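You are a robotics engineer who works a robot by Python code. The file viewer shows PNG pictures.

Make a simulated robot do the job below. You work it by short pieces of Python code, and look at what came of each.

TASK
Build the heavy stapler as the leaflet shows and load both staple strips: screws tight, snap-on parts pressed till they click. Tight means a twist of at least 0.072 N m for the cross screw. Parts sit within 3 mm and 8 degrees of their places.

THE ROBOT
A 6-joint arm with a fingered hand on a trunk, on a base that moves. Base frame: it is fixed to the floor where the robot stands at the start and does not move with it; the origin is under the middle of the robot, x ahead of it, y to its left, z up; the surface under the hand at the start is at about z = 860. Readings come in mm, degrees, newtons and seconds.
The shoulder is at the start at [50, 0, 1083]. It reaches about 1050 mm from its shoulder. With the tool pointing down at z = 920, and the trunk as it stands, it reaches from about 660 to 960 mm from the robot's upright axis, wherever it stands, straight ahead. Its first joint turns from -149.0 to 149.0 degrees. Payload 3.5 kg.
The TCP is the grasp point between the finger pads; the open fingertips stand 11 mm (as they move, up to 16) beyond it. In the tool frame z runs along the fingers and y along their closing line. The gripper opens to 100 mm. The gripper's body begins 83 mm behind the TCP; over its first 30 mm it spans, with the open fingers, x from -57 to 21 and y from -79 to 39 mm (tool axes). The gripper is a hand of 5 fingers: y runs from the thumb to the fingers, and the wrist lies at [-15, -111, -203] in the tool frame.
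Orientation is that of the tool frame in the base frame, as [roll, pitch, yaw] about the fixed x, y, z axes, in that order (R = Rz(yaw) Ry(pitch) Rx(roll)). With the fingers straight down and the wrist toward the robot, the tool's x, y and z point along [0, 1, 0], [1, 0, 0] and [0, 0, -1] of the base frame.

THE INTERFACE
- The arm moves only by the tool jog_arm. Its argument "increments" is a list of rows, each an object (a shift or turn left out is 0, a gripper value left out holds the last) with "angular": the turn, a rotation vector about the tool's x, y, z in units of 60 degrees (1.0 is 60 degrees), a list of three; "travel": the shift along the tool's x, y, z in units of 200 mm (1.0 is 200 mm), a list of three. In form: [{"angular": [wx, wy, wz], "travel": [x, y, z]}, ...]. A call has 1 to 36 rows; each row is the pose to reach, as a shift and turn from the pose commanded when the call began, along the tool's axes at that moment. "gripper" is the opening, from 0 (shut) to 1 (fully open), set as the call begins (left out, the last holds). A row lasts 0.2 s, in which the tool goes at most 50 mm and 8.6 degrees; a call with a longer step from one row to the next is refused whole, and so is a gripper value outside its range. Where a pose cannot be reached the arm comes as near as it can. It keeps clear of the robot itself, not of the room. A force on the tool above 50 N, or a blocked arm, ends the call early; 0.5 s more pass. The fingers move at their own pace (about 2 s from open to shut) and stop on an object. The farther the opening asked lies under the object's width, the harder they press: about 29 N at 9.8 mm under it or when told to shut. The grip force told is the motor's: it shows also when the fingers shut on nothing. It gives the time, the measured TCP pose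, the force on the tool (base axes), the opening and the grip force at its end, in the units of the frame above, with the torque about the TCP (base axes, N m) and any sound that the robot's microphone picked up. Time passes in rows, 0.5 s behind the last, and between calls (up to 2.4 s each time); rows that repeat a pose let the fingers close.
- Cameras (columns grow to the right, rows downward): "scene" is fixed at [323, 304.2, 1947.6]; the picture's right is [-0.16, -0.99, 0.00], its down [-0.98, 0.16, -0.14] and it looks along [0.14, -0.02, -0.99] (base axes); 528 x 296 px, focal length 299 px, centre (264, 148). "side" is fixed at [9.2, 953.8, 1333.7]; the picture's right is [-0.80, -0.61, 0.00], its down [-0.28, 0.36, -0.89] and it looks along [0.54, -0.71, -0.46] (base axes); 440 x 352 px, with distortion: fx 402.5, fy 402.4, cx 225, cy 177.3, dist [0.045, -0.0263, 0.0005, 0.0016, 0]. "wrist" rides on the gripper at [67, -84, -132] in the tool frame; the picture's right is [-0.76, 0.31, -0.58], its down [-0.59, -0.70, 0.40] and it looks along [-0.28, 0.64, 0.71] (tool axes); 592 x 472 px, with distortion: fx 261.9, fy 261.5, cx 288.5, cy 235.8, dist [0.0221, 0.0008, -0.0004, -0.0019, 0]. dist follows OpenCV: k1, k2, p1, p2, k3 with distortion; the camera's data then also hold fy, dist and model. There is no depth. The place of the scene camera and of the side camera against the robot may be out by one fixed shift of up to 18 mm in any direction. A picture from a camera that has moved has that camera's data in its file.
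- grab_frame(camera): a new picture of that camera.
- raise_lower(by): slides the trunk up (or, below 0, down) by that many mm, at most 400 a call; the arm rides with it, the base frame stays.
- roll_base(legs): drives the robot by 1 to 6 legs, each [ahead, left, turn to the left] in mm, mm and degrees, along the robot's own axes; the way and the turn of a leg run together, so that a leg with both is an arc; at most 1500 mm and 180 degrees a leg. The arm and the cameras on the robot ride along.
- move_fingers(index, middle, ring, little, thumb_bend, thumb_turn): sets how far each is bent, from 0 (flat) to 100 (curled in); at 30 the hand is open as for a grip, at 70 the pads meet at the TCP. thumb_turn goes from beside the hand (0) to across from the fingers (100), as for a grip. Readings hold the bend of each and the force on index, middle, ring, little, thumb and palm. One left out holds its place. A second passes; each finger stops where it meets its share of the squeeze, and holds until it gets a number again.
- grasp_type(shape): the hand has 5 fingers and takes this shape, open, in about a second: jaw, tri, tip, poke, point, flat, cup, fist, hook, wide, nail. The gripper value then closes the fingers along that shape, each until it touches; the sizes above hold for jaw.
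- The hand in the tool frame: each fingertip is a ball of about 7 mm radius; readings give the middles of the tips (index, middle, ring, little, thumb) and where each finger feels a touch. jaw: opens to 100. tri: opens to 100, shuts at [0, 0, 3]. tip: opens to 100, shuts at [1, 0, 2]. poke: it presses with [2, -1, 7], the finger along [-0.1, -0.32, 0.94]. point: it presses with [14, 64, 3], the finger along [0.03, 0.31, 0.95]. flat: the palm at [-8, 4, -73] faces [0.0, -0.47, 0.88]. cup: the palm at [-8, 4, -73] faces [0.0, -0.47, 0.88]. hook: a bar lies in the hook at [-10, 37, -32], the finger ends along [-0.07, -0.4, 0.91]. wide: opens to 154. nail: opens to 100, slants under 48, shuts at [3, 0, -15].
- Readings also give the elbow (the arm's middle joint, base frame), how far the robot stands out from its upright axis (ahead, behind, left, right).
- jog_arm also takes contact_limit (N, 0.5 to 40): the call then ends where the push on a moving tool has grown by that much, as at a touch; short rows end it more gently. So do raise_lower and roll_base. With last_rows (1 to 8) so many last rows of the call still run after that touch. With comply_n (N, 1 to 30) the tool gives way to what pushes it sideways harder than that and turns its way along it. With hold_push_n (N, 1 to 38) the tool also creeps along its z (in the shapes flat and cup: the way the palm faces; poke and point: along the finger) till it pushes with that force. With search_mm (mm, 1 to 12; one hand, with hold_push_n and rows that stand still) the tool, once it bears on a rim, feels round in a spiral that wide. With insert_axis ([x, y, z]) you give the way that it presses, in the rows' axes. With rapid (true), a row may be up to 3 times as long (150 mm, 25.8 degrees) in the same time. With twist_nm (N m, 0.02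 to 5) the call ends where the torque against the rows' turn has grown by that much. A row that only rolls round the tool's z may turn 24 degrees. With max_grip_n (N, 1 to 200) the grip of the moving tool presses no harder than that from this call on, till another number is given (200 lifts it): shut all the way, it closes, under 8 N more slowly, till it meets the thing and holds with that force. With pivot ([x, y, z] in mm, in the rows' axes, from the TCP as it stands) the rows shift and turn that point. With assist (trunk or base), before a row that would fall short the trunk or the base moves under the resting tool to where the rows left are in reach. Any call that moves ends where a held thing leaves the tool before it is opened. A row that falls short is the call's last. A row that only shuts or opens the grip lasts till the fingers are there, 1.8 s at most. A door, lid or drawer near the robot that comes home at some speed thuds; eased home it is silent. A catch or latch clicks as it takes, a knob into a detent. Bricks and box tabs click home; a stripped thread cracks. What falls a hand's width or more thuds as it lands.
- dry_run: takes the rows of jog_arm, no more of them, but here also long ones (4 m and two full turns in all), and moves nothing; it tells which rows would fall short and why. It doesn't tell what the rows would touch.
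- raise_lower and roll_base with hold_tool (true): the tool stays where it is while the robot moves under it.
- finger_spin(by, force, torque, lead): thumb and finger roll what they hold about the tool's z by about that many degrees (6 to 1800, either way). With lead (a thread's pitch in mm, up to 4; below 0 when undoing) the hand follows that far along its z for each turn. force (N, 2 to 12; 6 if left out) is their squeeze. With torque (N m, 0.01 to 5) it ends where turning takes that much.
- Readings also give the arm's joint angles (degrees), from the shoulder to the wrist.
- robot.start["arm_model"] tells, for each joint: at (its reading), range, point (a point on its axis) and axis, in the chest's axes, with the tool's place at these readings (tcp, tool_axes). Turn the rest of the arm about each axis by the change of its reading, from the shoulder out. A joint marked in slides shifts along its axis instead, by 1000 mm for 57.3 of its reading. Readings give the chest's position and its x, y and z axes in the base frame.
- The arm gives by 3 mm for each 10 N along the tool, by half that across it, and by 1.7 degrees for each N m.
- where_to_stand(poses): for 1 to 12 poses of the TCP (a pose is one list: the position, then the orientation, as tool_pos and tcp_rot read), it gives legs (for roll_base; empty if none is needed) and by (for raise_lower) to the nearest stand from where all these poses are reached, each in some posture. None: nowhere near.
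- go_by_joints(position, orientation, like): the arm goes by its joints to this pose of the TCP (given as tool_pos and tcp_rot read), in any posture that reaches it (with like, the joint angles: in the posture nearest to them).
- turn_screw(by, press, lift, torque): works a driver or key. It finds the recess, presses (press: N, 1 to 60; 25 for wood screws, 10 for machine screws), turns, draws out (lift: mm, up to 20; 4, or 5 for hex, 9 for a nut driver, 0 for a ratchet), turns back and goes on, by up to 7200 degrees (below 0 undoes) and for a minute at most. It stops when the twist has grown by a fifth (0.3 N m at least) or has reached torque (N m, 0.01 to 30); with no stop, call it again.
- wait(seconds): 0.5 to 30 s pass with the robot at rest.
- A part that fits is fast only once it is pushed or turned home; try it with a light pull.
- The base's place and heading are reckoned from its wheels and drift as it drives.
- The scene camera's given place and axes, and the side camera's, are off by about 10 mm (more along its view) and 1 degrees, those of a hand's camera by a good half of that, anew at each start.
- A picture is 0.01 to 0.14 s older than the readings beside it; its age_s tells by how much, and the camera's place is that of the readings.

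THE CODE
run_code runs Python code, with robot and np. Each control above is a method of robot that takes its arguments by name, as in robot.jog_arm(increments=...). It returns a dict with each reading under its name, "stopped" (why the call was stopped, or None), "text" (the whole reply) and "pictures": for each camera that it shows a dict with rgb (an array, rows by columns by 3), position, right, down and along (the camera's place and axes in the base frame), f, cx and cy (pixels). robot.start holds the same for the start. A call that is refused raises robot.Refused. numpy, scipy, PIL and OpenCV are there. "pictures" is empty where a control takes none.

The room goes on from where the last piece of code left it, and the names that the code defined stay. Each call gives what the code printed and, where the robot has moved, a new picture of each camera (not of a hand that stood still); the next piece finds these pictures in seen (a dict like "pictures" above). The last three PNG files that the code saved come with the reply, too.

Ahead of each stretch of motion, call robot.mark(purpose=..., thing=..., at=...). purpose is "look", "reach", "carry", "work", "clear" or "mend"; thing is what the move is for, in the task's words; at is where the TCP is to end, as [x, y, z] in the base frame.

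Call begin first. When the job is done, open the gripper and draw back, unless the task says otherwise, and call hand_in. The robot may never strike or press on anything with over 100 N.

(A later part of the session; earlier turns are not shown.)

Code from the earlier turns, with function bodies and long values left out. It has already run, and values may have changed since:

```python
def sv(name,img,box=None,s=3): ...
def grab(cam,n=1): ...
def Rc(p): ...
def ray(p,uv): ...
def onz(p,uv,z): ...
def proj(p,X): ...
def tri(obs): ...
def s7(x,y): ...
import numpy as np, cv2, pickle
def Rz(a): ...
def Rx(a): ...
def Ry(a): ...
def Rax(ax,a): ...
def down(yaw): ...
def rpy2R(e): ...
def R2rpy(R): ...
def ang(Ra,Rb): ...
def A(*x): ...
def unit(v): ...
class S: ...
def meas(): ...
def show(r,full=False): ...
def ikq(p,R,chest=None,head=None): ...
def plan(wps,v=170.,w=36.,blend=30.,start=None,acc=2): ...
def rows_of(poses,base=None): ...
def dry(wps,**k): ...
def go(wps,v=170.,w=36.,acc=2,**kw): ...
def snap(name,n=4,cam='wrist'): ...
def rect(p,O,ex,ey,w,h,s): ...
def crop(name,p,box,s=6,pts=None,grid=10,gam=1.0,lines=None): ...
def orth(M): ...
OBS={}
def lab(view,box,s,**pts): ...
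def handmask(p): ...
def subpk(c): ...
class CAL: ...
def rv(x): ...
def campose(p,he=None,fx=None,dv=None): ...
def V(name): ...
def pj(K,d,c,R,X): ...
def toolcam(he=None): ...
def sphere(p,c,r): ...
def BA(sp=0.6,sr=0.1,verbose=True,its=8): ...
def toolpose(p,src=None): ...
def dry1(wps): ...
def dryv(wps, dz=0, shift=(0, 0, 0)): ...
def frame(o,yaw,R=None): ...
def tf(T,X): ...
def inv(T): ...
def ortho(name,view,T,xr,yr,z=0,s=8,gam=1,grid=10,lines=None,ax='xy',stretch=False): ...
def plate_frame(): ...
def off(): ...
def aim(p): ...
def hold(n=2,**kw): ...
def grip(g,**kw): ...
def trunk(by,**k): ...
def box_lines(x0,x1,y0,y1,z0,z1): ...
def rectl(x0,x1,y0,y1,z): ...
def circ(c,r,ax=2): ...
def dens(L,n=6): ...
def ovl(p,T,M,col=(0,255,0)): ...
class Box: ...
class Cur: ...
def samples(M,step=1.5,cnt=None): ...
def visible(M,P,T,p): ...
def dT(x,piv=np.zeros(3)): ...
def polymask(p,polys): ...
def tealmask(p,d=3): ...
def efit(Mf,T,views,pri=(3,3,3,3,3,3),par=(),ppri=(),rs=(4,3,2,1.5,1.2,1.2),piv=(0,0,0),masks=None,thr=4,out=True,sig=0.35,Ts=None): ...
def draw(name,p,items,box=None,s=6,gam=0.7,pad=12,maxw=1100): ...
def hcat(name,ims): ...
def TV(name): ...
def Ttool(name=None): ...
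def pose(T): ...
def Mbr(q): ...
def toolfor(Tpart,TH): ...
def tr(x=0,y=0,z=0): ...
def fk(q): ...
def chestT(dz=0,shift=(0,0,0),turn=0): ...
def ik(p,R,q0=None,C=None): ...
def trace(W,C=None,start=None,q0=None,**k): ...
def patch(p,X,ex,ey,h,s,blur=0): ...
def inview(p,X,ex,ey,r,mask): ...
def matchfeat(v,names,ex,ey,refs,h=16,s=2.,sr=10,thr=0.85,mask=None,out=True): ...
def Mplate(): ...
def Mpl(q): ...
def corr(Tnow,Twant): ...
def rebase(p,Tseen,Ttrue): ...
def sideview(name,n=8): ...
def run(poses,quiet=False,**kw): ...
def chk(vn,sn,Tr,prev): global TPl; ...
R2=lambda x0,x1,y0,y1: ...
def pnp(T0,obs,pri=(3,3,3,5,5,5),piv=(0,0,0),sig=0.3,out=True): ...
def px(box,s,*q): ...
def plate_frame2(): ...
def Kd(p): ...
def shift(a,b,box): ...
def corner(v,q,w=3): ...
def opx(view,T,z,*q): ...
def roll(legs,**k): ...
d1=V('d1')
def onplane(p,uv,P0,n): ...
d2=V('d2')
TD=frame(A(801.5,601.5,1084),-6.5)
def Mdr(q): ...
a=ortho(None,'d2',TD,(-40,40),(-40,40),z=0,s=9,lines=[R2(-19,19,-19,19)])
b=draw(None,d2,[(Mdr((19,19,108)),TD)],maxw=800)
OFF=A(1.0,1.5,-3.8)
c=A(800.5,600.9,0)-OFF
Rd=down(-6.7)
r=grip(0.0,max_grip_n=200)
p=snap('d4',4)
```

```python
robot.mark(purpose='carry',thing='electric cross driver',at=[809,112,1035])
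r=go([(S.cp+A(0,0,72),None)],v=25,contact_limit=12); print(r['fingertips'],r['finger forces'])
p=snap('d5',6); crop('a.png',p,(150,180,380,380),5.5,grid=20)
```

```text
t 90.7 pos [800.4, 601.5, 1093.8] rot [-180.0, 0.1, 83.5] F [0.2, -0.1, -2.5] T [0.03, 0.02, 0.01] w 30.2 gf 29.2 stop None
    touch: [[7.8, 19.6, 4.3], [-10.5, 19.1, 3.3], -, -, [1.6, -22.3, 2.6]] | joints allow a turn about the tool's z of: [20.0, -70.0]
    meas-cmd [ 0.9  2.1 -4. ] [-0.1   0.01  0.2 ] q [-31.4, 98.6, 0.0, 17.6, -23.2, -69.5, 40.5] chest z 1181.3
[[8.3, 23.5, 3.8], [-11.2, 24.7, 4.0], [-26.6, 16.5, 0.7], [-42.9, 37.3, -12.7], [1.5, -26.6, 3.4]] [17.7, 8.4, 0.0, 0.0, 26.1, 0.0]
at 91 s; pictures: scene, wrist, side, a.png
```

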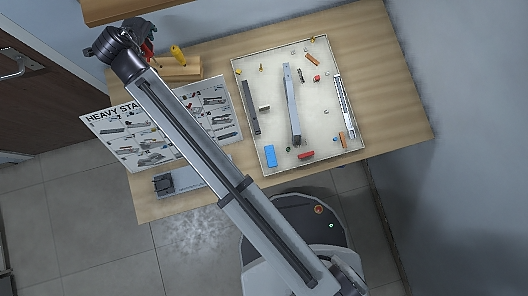

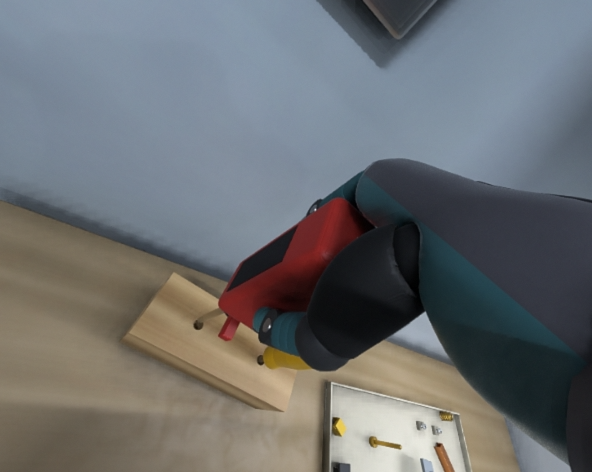

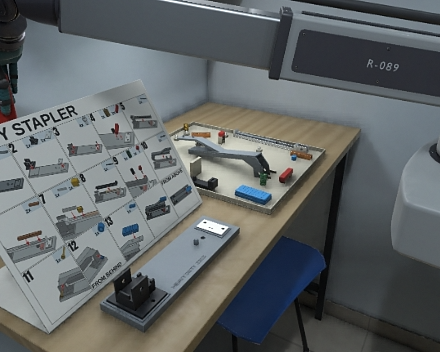

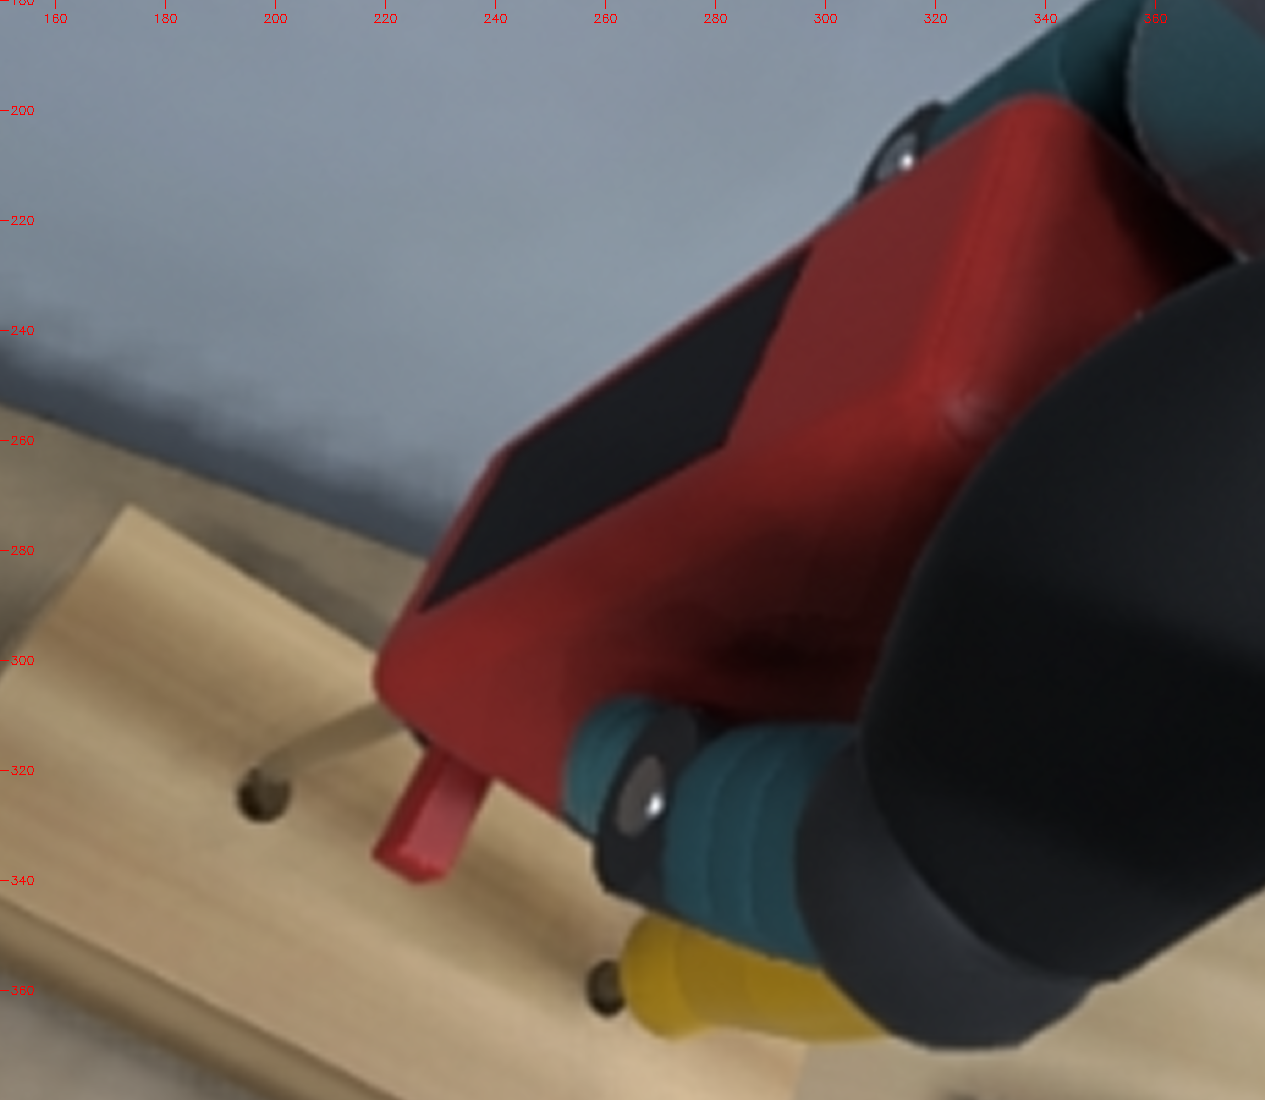

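```python
W=[(S.cp+A(0,0,12),None,60),(A(750,585,1112),None,110),(A(742,470,1112),None,130),(A(790,300,1112),None)]
Q=trace(W)
r=go(W,acc=2); print(r['fingertips'],r['finger forces'])
r=roll([[-45,-155,0]])
p=snap('e1',6); q=snap('e1s',8,'side'); q['fixed']='side'; q=snap('e1c',8,'scene'); q['fixed']='scene'
tip0=tf(Ttool('e1'),(0,0,157)); 
ims=[]
for v,s_,w_ in(('e1',7,45),('e1s',10,32),('e1c',10,32)):
    u=proj(V(v),tip0); ims.append(crop(None,S.views[v],(u[0]-w_*.7,u[1]-w_,u[0]+w_*.8,u[1]+w_),s_,pts=[u]))
hcat('a.png',ims)
```

```text
n 15 min [-32.   99.1   0.   10.9 -23.4 -71.4  17.1] max [ -9.1 101.6   0.   17.5 -10.3 -65.8  40.6] end [ -9.1 101.5   0.   11.1 -10.3 -65.8  17.1] bad []
t 94.2 pos [792.8, 302.2, 1108.0] rot [-179.9, 0.0, 83.5] F [-0.2, 0.5, -2.7] T [-0.01, 0.03, -0.02] w 29.0 gf 29.2 stop None
    touch: [[5.6, 19.8, 4.4], [-10.7, 19.6, 4.1], [-20.9, 16.0, 0.3], -, [1.3, -21.9, 3.2]] | joints allow a turn about the tool's z of: [90.0, -70.0]
    meas-cmd [ 2.8  2.2 -4. ] [0.01 0.1  0.2 ] q [-9.3, 101.2, 0.0, 11.4, -10.3, -65.6, 17.1] chest z 1180.3
[[4.0, 24.3, 4.1], [-11.1, 24.5, 4.8], [-27.3, 17.2, 0.0], [-42.5, 17.1, -12.7], [0.9, -25.6, 2.8]] [17.1, 9.3, 0.4, 0.0, 26.6, 0.0]
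t 95.9 pos [747.1, 145.6, 1108.8] rot [-180.0, 0.1, 83.4] F [-0.3, -0.4, -2.6] T [0.01, -0.02, 0.0] w 28.9 gf 28.8 stop None
    touch: [[3.5, 20.3, 4.0], [-11.3, 20.0, 3.8], [-21.1, 17.1, 1.8], -, [-0.4, -21.6, 3.4]]
[-67.9, 32.5, -0.1] [-71.8, 36.3, 1180.7] [1.0, -0.0003, 0.0002] [-0.1   0.01  0.15]
at 96 s; pictures: scene, wrist, side, a.png
```

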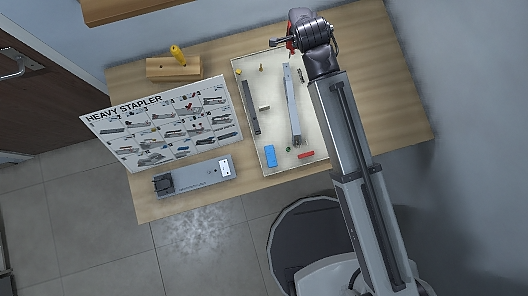

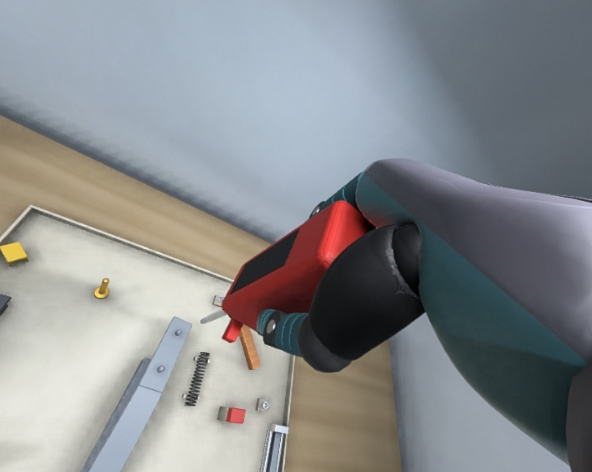

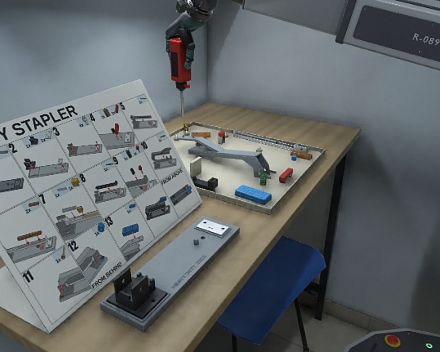

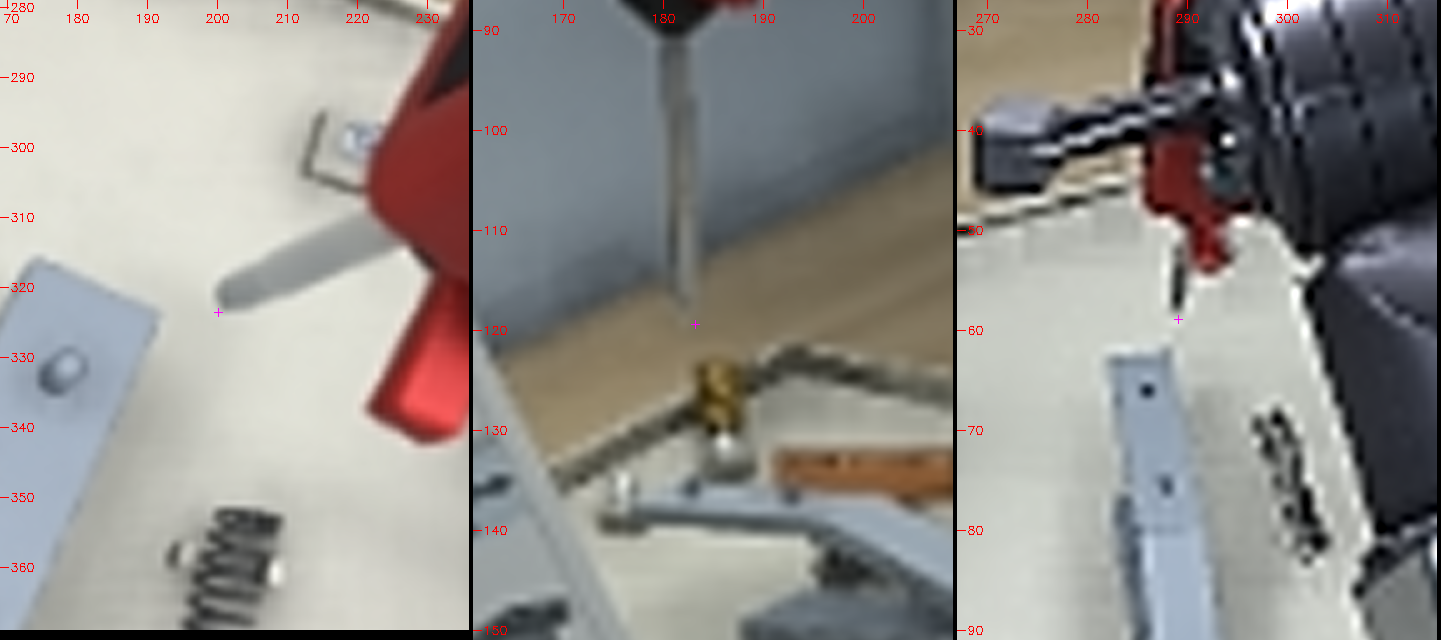

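```python
e1=V('e1'); nm=('trayFL','levL','levR','s1','s3','pinB','pinT','mgL','mgR','blR','blN','st1c','st1d')
pts=proj(e1,[CAL.X[n] for n in nm]); print(dict(zip(nm,pts.round(1))))
crop('a.png',e1,(0,190,310,472),4.8,pts=pts,grid=20)
print(tri([(e1,(201.8,321.6)),(V('e1s'),(182.3,118.5)),(V('e1c'),(288.9,58.3))]))
```

```text
{'trayFL': array([ 31.4, 203.9]), 'levL': array([174.3, 314.5]), 'levR': array([191.8, 322.6]), 's1': array([221.2, 298.3]), 's3': array([265.4, 403.3]), 'pinB': array([101.8, 290.9]), 'pinT': array([105.7, 278.9]), 'mgL': array([276.1, 422.6]), 'mgR': array([288.3, 425.4]), 'blR': array([245.9, 408.6]), 'blN': array([242.6, 421.4]), 'st1c': array([259.9, 363.8]), 'st1d': array([252.6, 367.7])}
(array([749.07, 146.04, 954.1 ]), [array([-0.6, -0.4]), array([0.3, 0. ]), array([ 0.1, -0.1])])
at 96 s; pictures: a.png
```

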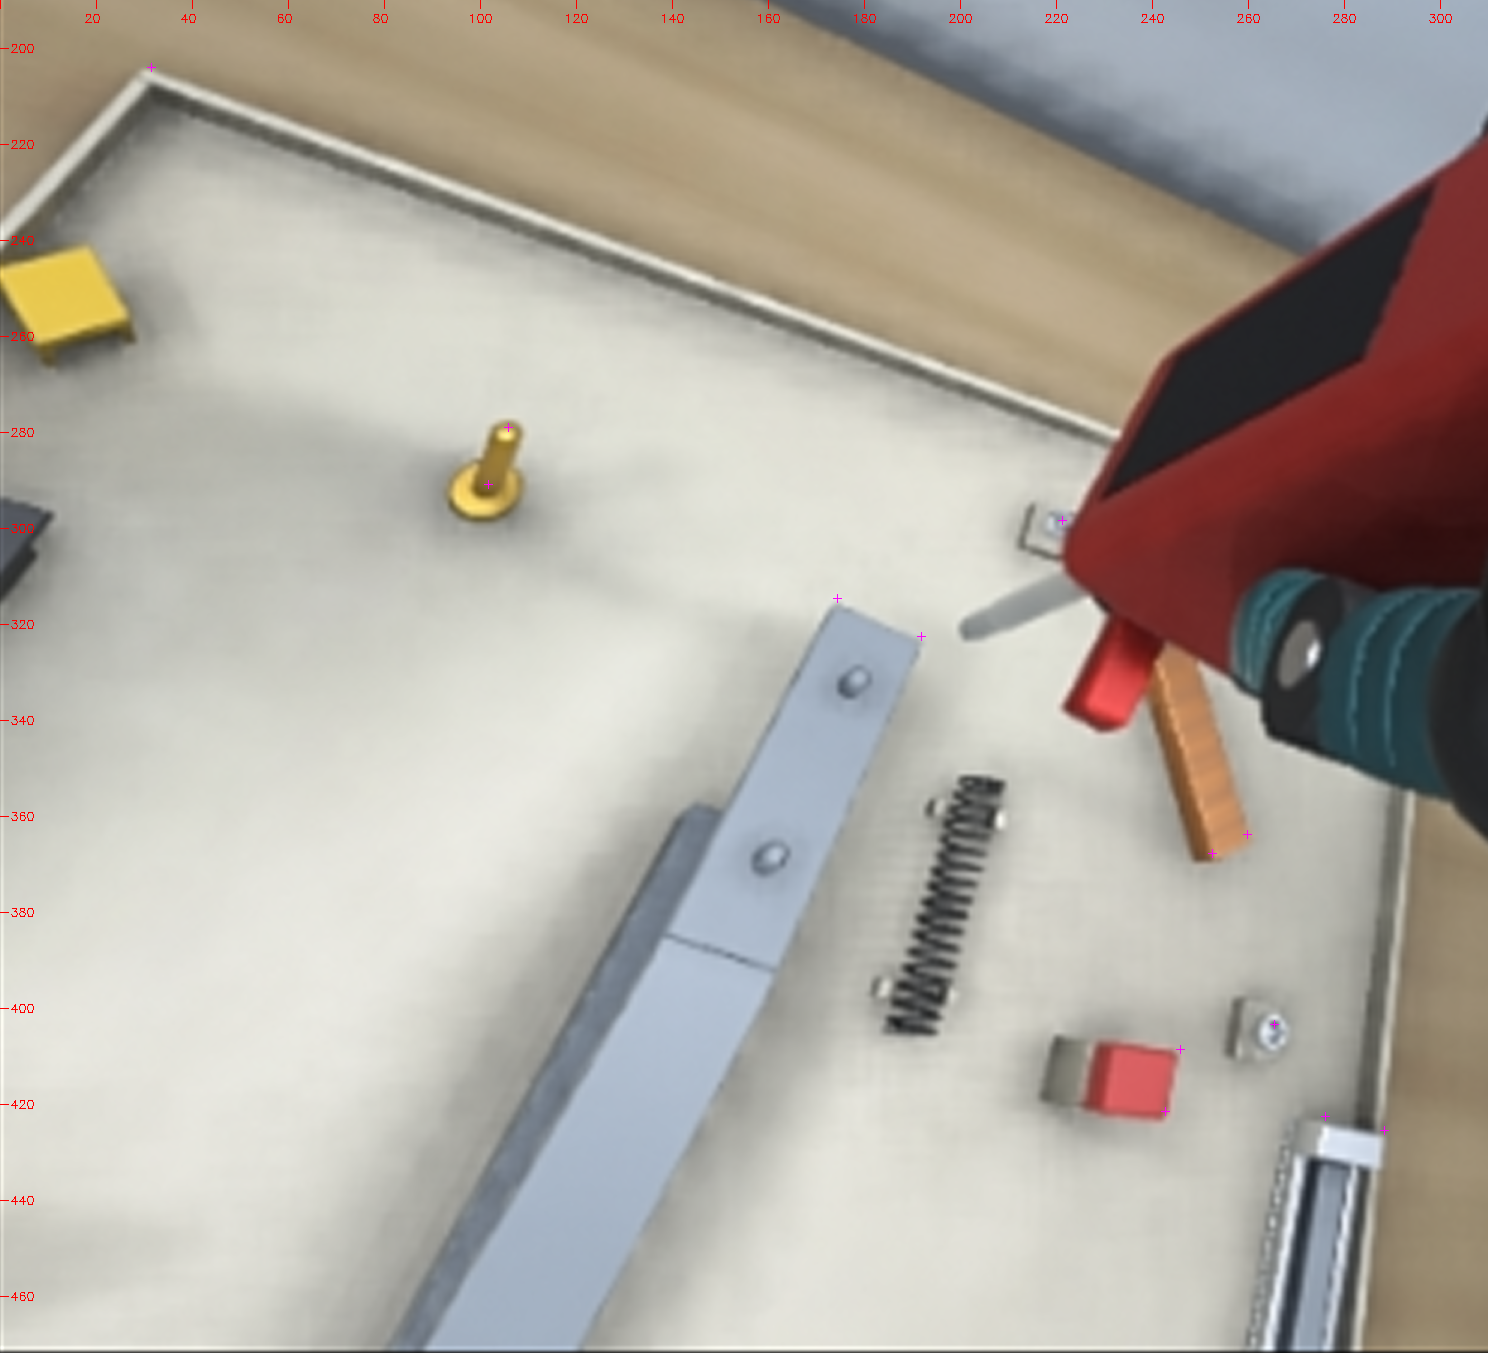

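```python
lab('e1',(0,190),4.8,trayFL=(147,70),levL=(834,604),levR=(920,643),s1=(1058,523),s3=(1273,1031),pinB=(485,491),pinT=(505,432),mgL=(1321,1123),mgR=(1383,1133),blR=(1177,1051),blN=(1163,1118),st1c=(1246,841),st1d=(1209,859))
S.views['e1']['prior']=[3,3,.6,.08,.08,.2]
for v in('a1','a2'): pass
BA(sp=0.6,sr=0.08,verbose=False); print(CAL.dv['e1'])
X,res=tri([(V('e1'),(201.8,321.6)),(V('e1s'),(182.3,118.5)),(V('e1c'),(288.9,58.3))]); print(X,res,tf(inv(Ttool('e1')),X))
for n in('s1','s2','s3'): print(n,CAL.X[n],CAL.sd[n])
print(tri([(V('a1'),(173.5,363)),(V('a2'),(202.5,356)),(V('l1'),OBS['s4']['l1'])]))
hcat('a.png',[crop(None,S.views['a2'],(165,325,235,395),10),crop(None,S.views['a1'],(135,330,205,400),10)])
```

```text
mix cost 102.0 he [-2.95 -0.99  2.26 -0.12 -0.24 -0.08] +- [0.33 0.56 0.67 0.14 0.08 0.06] tips [ 0.31  0.88  0.14  0.25  0.07  0.05 -0.26  0.23 -0.84 -0.13 -0.1  -0.88]
[ 1.24  0.21  0.28 -0.02 -0.01 -0.02]
[749.71 145.86 953.81] [array([-0.8,  0.4]), array([0.2, 0.1]), array([ 0. , -0.3])] [  0.35   1.3  155.37]
s1 [809.58 114.01 877.9 ] [0.77 0.6  1.14]
s2 [813.37  64.15 877.61] [1.48 0.87 1.89]
s3 [706.1    1.46 879.18] [0.59 0.51 1.08]
(array([560.87,  32.18, 877.41]), [array([-0.5, -0.1]), array([-0.6,  0.2]), array([ 0.1, -0.4])])
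at 96 s; pictures: a.png
```

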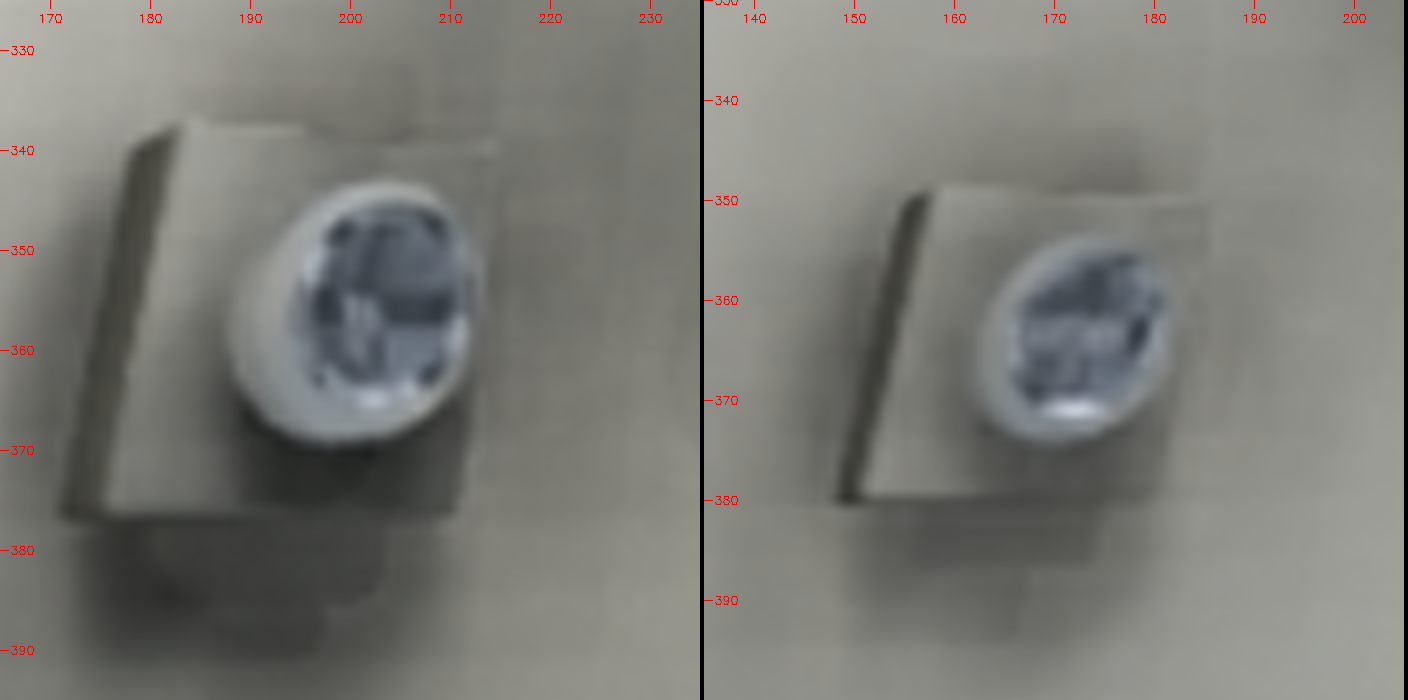

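```python
DR=A(1.2,0.2,0); TIP=A(0.35,1.3,155.4); OFF=A(1.8,1.7,-3.6)
def tcp_for(tip,R=None): R=S.cR if R is None else R; return np.array(tip,float)-R@TIP-DR-OFF
robot.mark(purpose='reach',thing='cross screw',at=[808,114,1042])
s1=A(809.6,114,879)
pt=tcp_for(s1+A(0,0,8)); dz=pt[2]-S.cp[2]
r=go([(A(pt[0],pt[1],S.cp[2]),None)],v=120)
r=trunk(round(float(dz),1))
def snapd(name,n=6):
    p=snap(name,n); CAL.dv[name]=np.r_[DR,0,0,0]; return V(name)
def tipview(name,target,w=22):
    p=snapd(name); Tt=Ttool(name); u=proj(p,tf(Tt,TIP)); t=proj(p,target)
    tt=tf(Tt,TIP); print('tip world',tt,'px',u,'target px',t)
    c=np.round(u); crop('a.png',p,(c[0]-w,c[1]-w,c[0]+w+10,c[1]+w),20,pts=[u,t],grid=5); return p
p=tipview('e2',s1)
```

```text
t 98.0 pos [805.8, 113.9, 1107.9] rot [-180.0, 0.1, 83.4] F [-0.1, 0.0, -3.5] T [0.0, -0.01, -0.01] w 29.5 gf 29.1 stop None
    touch: [[4.0, 19.8, 4.4], [-10.8, 20.1, 4.3], [-21.2, 16.7, 0.6], -, [-1.5, -21.7, 2.6]] | joints allow a turn about the tool's z of: [70.0, -70.0]
    meas-cmd [ 0.53  1.99 -4.7 ] [-0.1   0.01  0.15] q [-6.0, 100.3, 0.0, 14.4, -8.3, -64.3, 13.7] chest z 1179.7
t 99.4 pos [805.9, 114.2, 1041.9] rot [-180.0, 0.0, 83.4] F [-0.2, -0.5, -3.2] T [-0.02, 0.01, -0.02] w 29.5 gf 29.0 stop None
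    touch: [[3.8, 19.7, 3.9], [-11.0, 19.8, 3.7], [-21.0, 17.0, 1.1], -, [-0.5, -22.0, 3.2]]
    meas-cmd [ 0.63  2.29 -4.1 ] chest [-69.7, 36.0, 1114.7]
tip world [808.39 114.47 886.8 ] px [201.   321.97] target px [199.34 322.27]
at 99 s; pictures: scene, wrist, side, a.png
```

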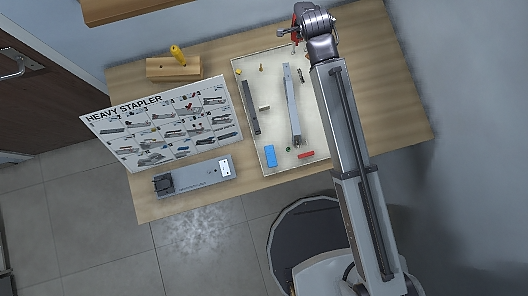

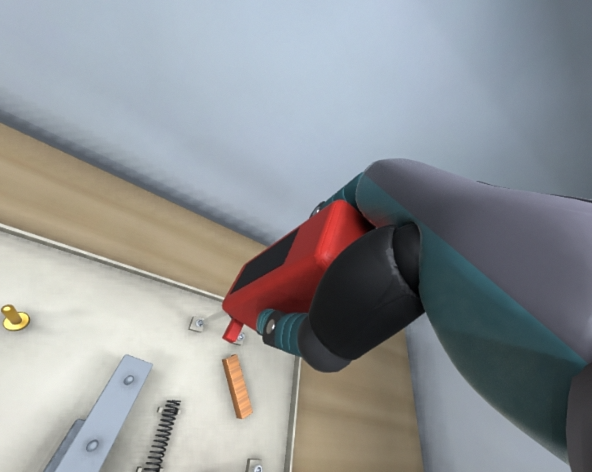

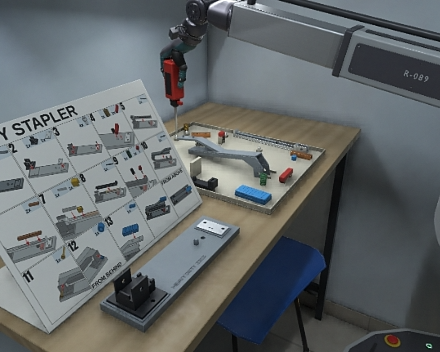

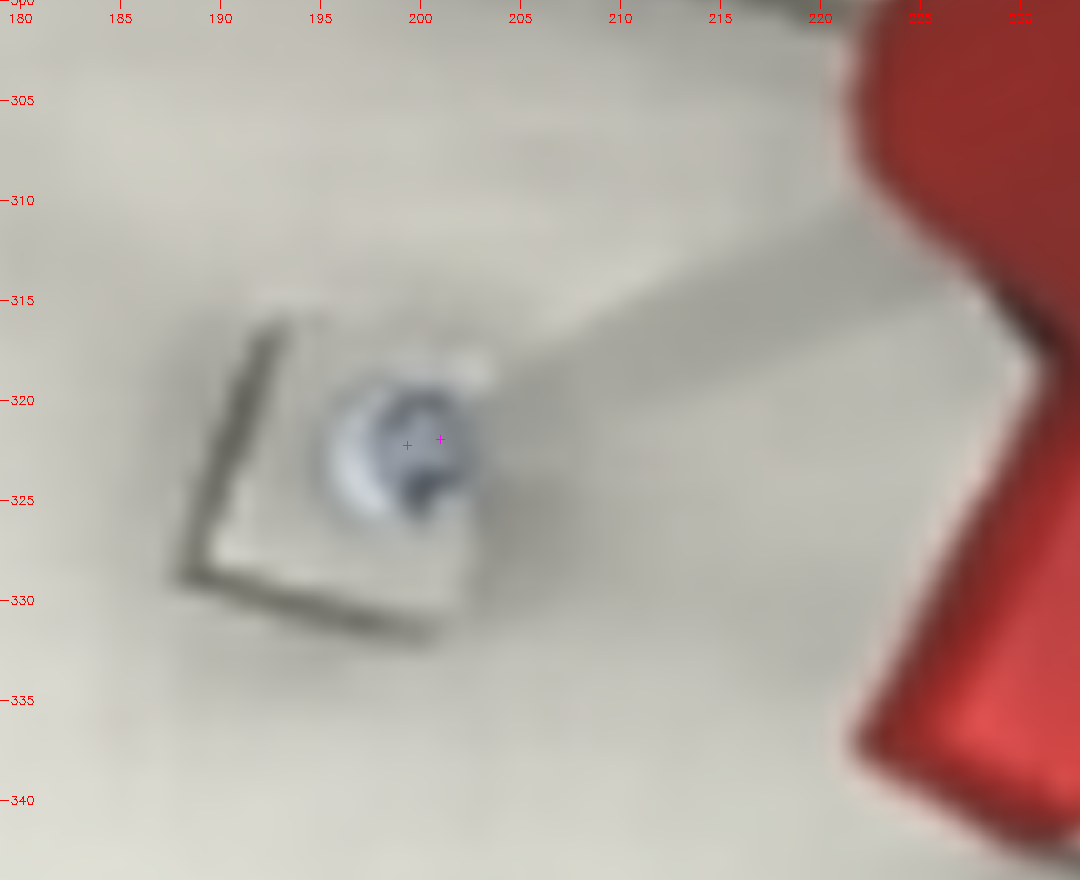

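```python
r=run([(S.cp+A(0.8,-0.4,-2),S.cR)]*2,quiet=True)
robot.mark(purpose='work',thing='cross screw',at=[807,114,1050])
def screw(**k):
    r=robot.turn_screw(**k); S.last=r; S.cp,S.cR=meas()[0]-OFF,meas()[1]; show(r); return r
r=screw(by=360,press=6,lift=18)
p=tipview('e3',s1)
q=snap('e3s',8,'side'); q['fixed']='side'; crop('b.png',q,(160,100,200,150),16)
```

```text
t 190.0 pos [803.6, 111.2, 1033.7] rot [179.6, 0.1, 69.5] F [0.1, -0.2, -3.0] T [-0.02, -0.07, -0.01] w 28.3 gf 29.2 stop the bit has found no recess
    touch: [[6.2, 21.1, 3.8], [-12.1, 20.1, 4.0], -, -, [0.5, -21.0, 3.7]] | turned: 0.0 | stopped: the bit has found no recess
tip world [807.33 110.82 878.39] px [201.   321.97] target px [198.64 319.19]
at 190 s; pictures: scene, wrist, side, a.png, b.png
```

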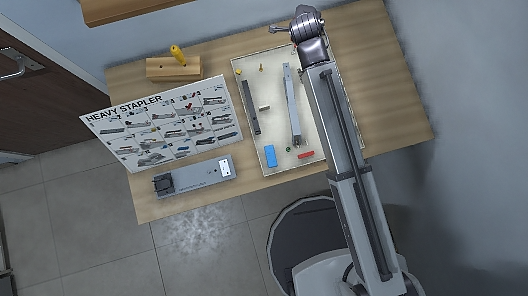

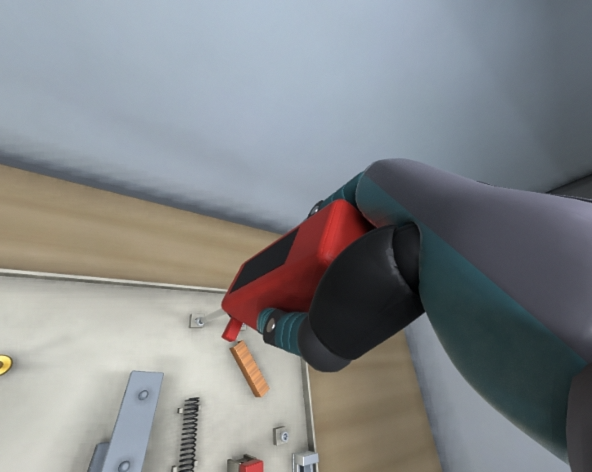

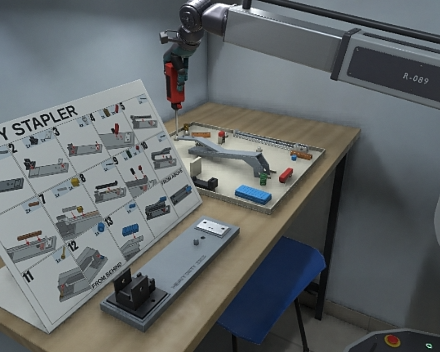

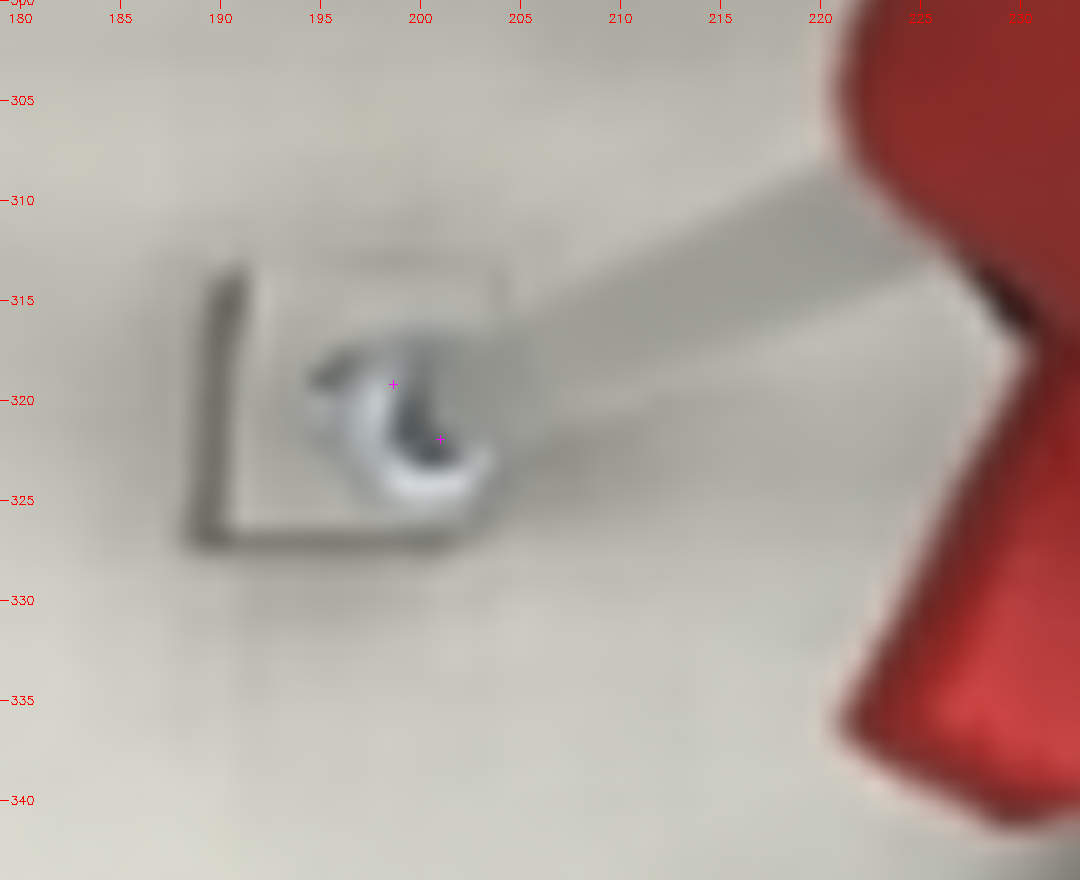

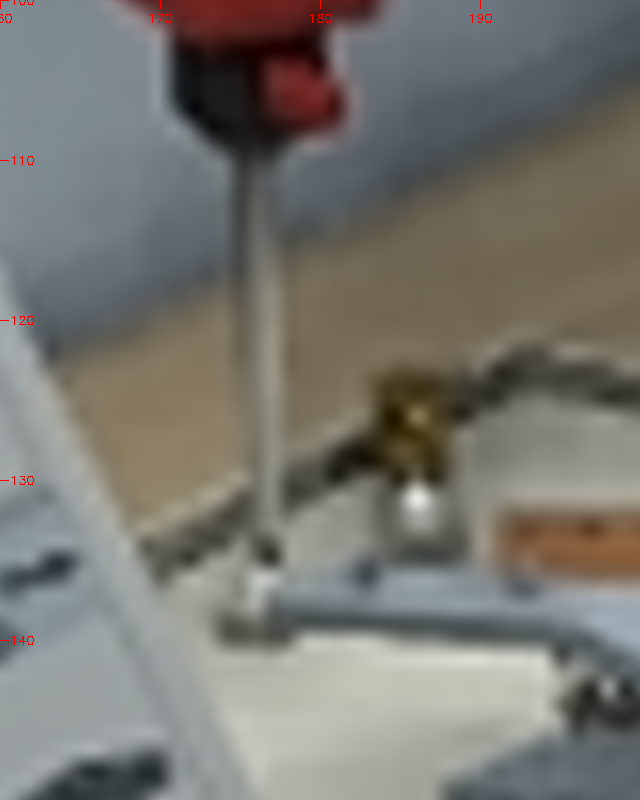

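```python
def tip_from_px(uv,z=155.4): return onz(toolcam(),uv,z)
TIP=tip_from_px((201.3,320.9)); print(TIP)
robot.mark(purpose='mend',thing='cross screw',at=[807,114,1055])
d=s1+A(0.3,-0.2,0)-tf(Ttool('e3'),TIP); d[2]=0; print(d)
r=run([(S.cp+d*k,S.cR) for k in(.33,.66,1,1)]+[(S.cp+d+A(0,0,h),S.cR) for h in(1,3,6,9,12,16,20,23)])
p=tipview('e4',s1)
q=snap('e4s',8,'side'); q['fixed']='side'; crop('b.png',q,(160,100,200,150),16)
```

```text
[  0.64   2.36 155.4 ]
[1.47 3.07 0.  ]
t 192.7 pos [804.1, 113.5, 1056.4] rot [179.6, 0.0, 69.6] F [-0.3, 0.5, -3.5] T [0.01, -0.04, 0.01] w 28.3 gf 29.0 stop None
    touch: [[5.8, 20.9, 4.0], [-12.6, 21.6, 4.3], -, -, [0.7, -20.9, 3.5]] | joints allow a turn about the tool's z of: [50.0, -90.0]
    meas-cmd [ 0.83  0.93 -3.9 ] [ 0.09 -0.03  0.1 ] q [-8.2, 101.3, 0.0, 14.7, -18.3, -68.5, 30.3] chest z 1114.7
tip world [808.97 113.52 901.41] px [201.3 320.9] target px [193.84 323.82]
at 193 s; pictures: scene, wrist, side, a.png, b.png
```

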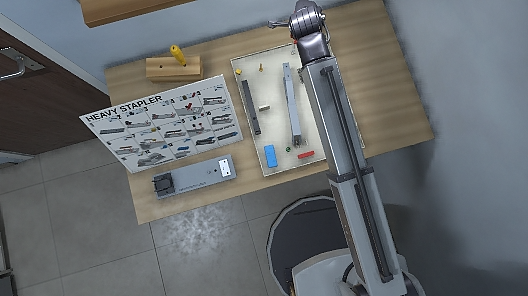

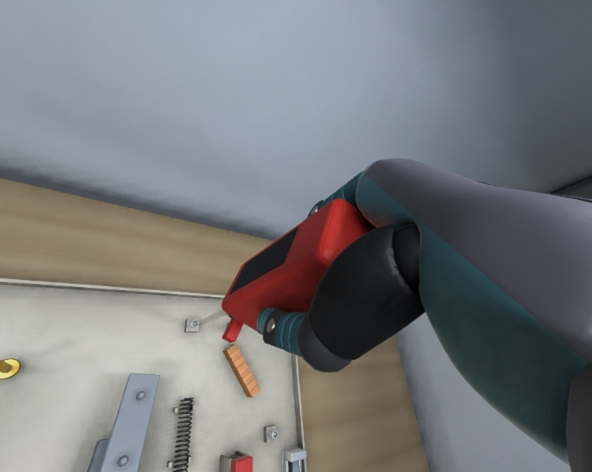

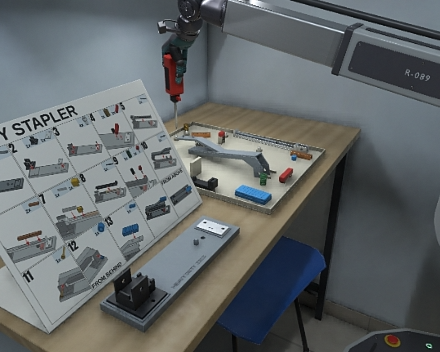

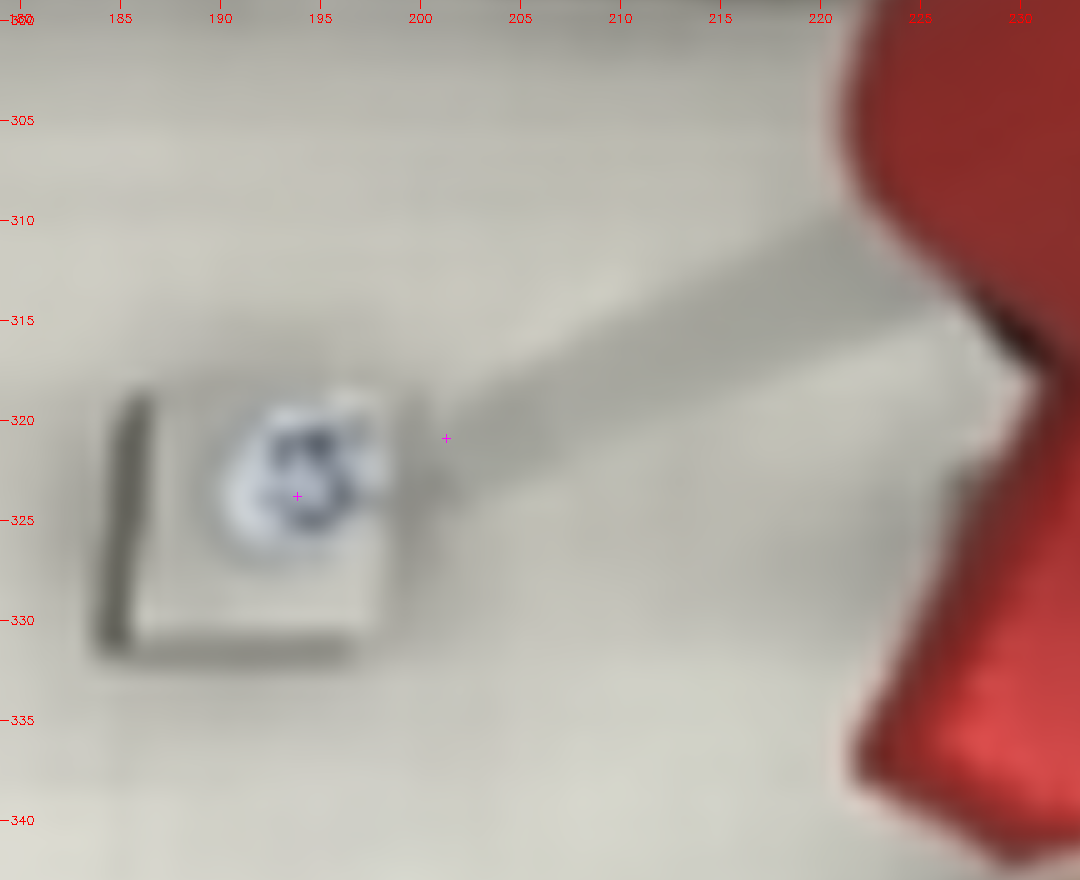

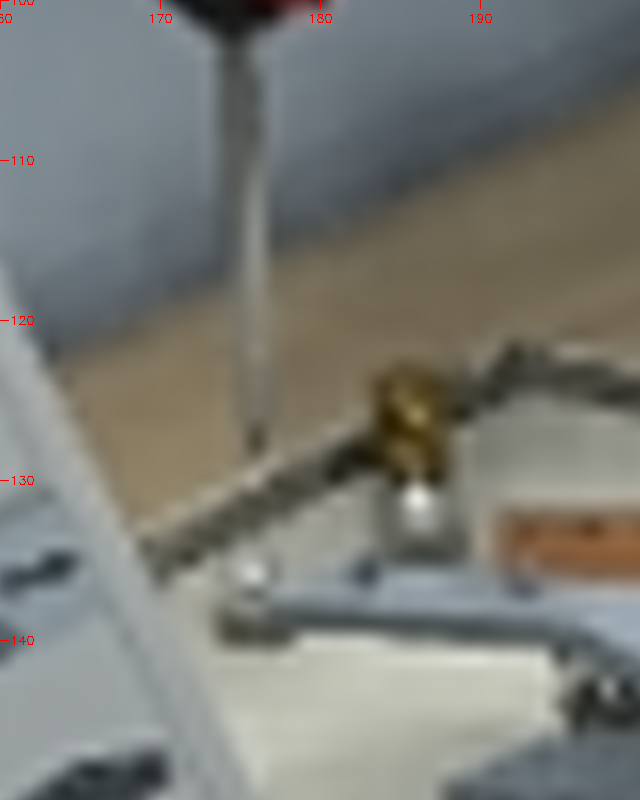

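```python
p=V('e4'); h=onz(p,(194.5,323.0),879); print('head',h)
print('tip side',proj(V('e4s'),tf(Ttool('e4'),TIP)),'head side',proj(V('e4s'),h))
TIP=tip_from_px((201.2,321.6)); print(TIP)
d=h-tf(Ttool('e4'),TIP); print(d)
pt=S.cp+A(d[0],d[1],0)
r=go([(pt+A(0,0,d[2]+4),None)],v=40)
p=tipview('e5',h)
```

```text
head [810.55 113.47 879.  ]
tip side [175.91 128.18] head side [175.91 134.95]
[  0.36   1.71 155.4 ]
[  2.29  -0.02 -22.41]
t 194.1 pos [808.1, 114.5, 1038.3] rot [179.6, 0.1, 69.6] F [-0.2, -0.2, -3.7] T [-0.01, 0.03, -0.01] w 28.3 gf 28.9 stop None
    touch: [[6.5, 20.7, 3.9], [-12.3, 20.9, 3.6], -, -, [-0.1, -20.9, 3.1]] | joints allow a turn about the tool's z of: [50.0, -90.0]
    meas-cmd [ 2.54  1.94 -3.59] [0.  0.  0.1] q [-8.2, 99.9, 0.0, 14.7, -18.4, -67.2, 30.8] chest z 1114.7
tip world [811.49 113.82 883.08] px [201.2 321.6] target px [199.99 323.23]
at 194 s; pictures: scene, wrist, side, a.png
```

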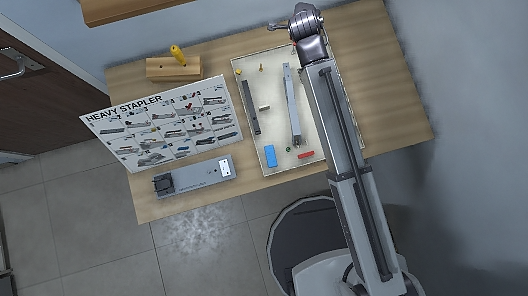

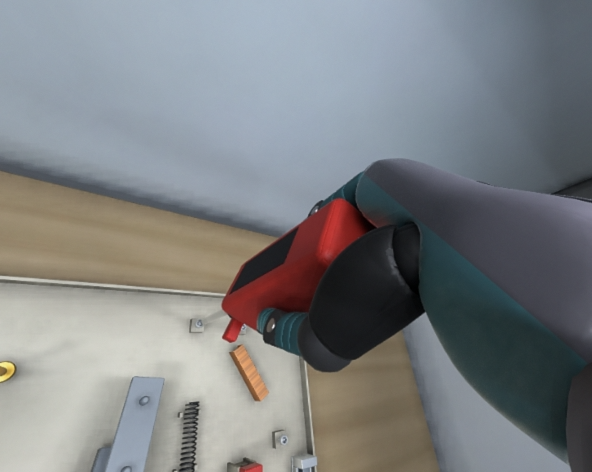

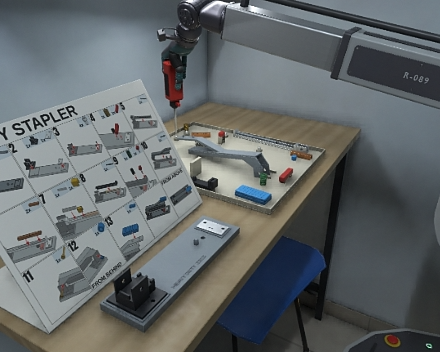

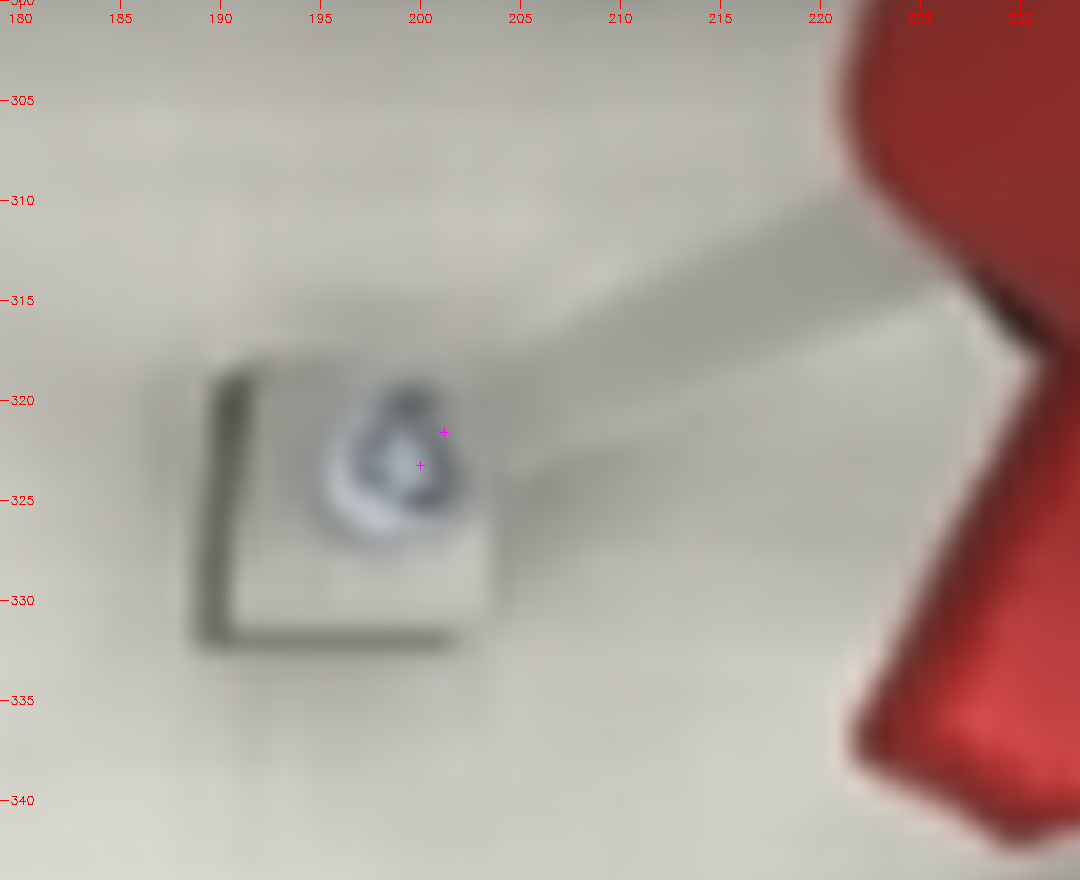

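```python
h=onz(V('e5'),(199.4,322.9),879); d=h-tf(Ttool('e5'),TIP); print(h,d)
pt=S.cp+A(d[0],d[1],0)
r=run([(pt,S.cR)]+[(pt-A(0,0,k),S.cR) for k in np.arange(1,11,1.)],contact_limit=3)
p=tipview('e6',h); print(r['joint angles'])
```

```text
[810.8  114.15 879.  ] [-0.69  0.33 -4.08]
t 196.6 pos [806.9, 115.5, 1032.6] rot [179.6, 0.1, 69.6] F [-0.4, -1.0, -1.6] T [-0.01, -0.04, -0.05] w 28.2 gf 28.9 stop stopped in row 10: the force on the tool changed by as much as was asked; the commanded pose now lies on the row's line, as far along as the tool got
    touch: [[5.7, 21.5, 4.1], [-12.3, 21.8, 4.5], -, -, [-0.3, -20.7, 3.2]] | joints allow a turn about the tool's z of: [50.0, -90.0] | stopped in row 10: the force on the tool changed by as much as was asked; the commanded pose now lies on the row's line, as far along as the tool got
    meas-cmd [ 1.8  1.7 -3.6] [0.  0.  0.1] q [-8.2, 99.4, 0.0, 14.6, -18.5, -66.7, 31.0] chest z 1114.7
tip world [810.31 114.66 877.33] px [201.2 321.6] target px [202.34 320.91]
[-8.2, 99.4, 0.0, 14.6, -18.5, -66.7, 31.0]
at 197 s; pictures: scene, wrist, side, a.png
```

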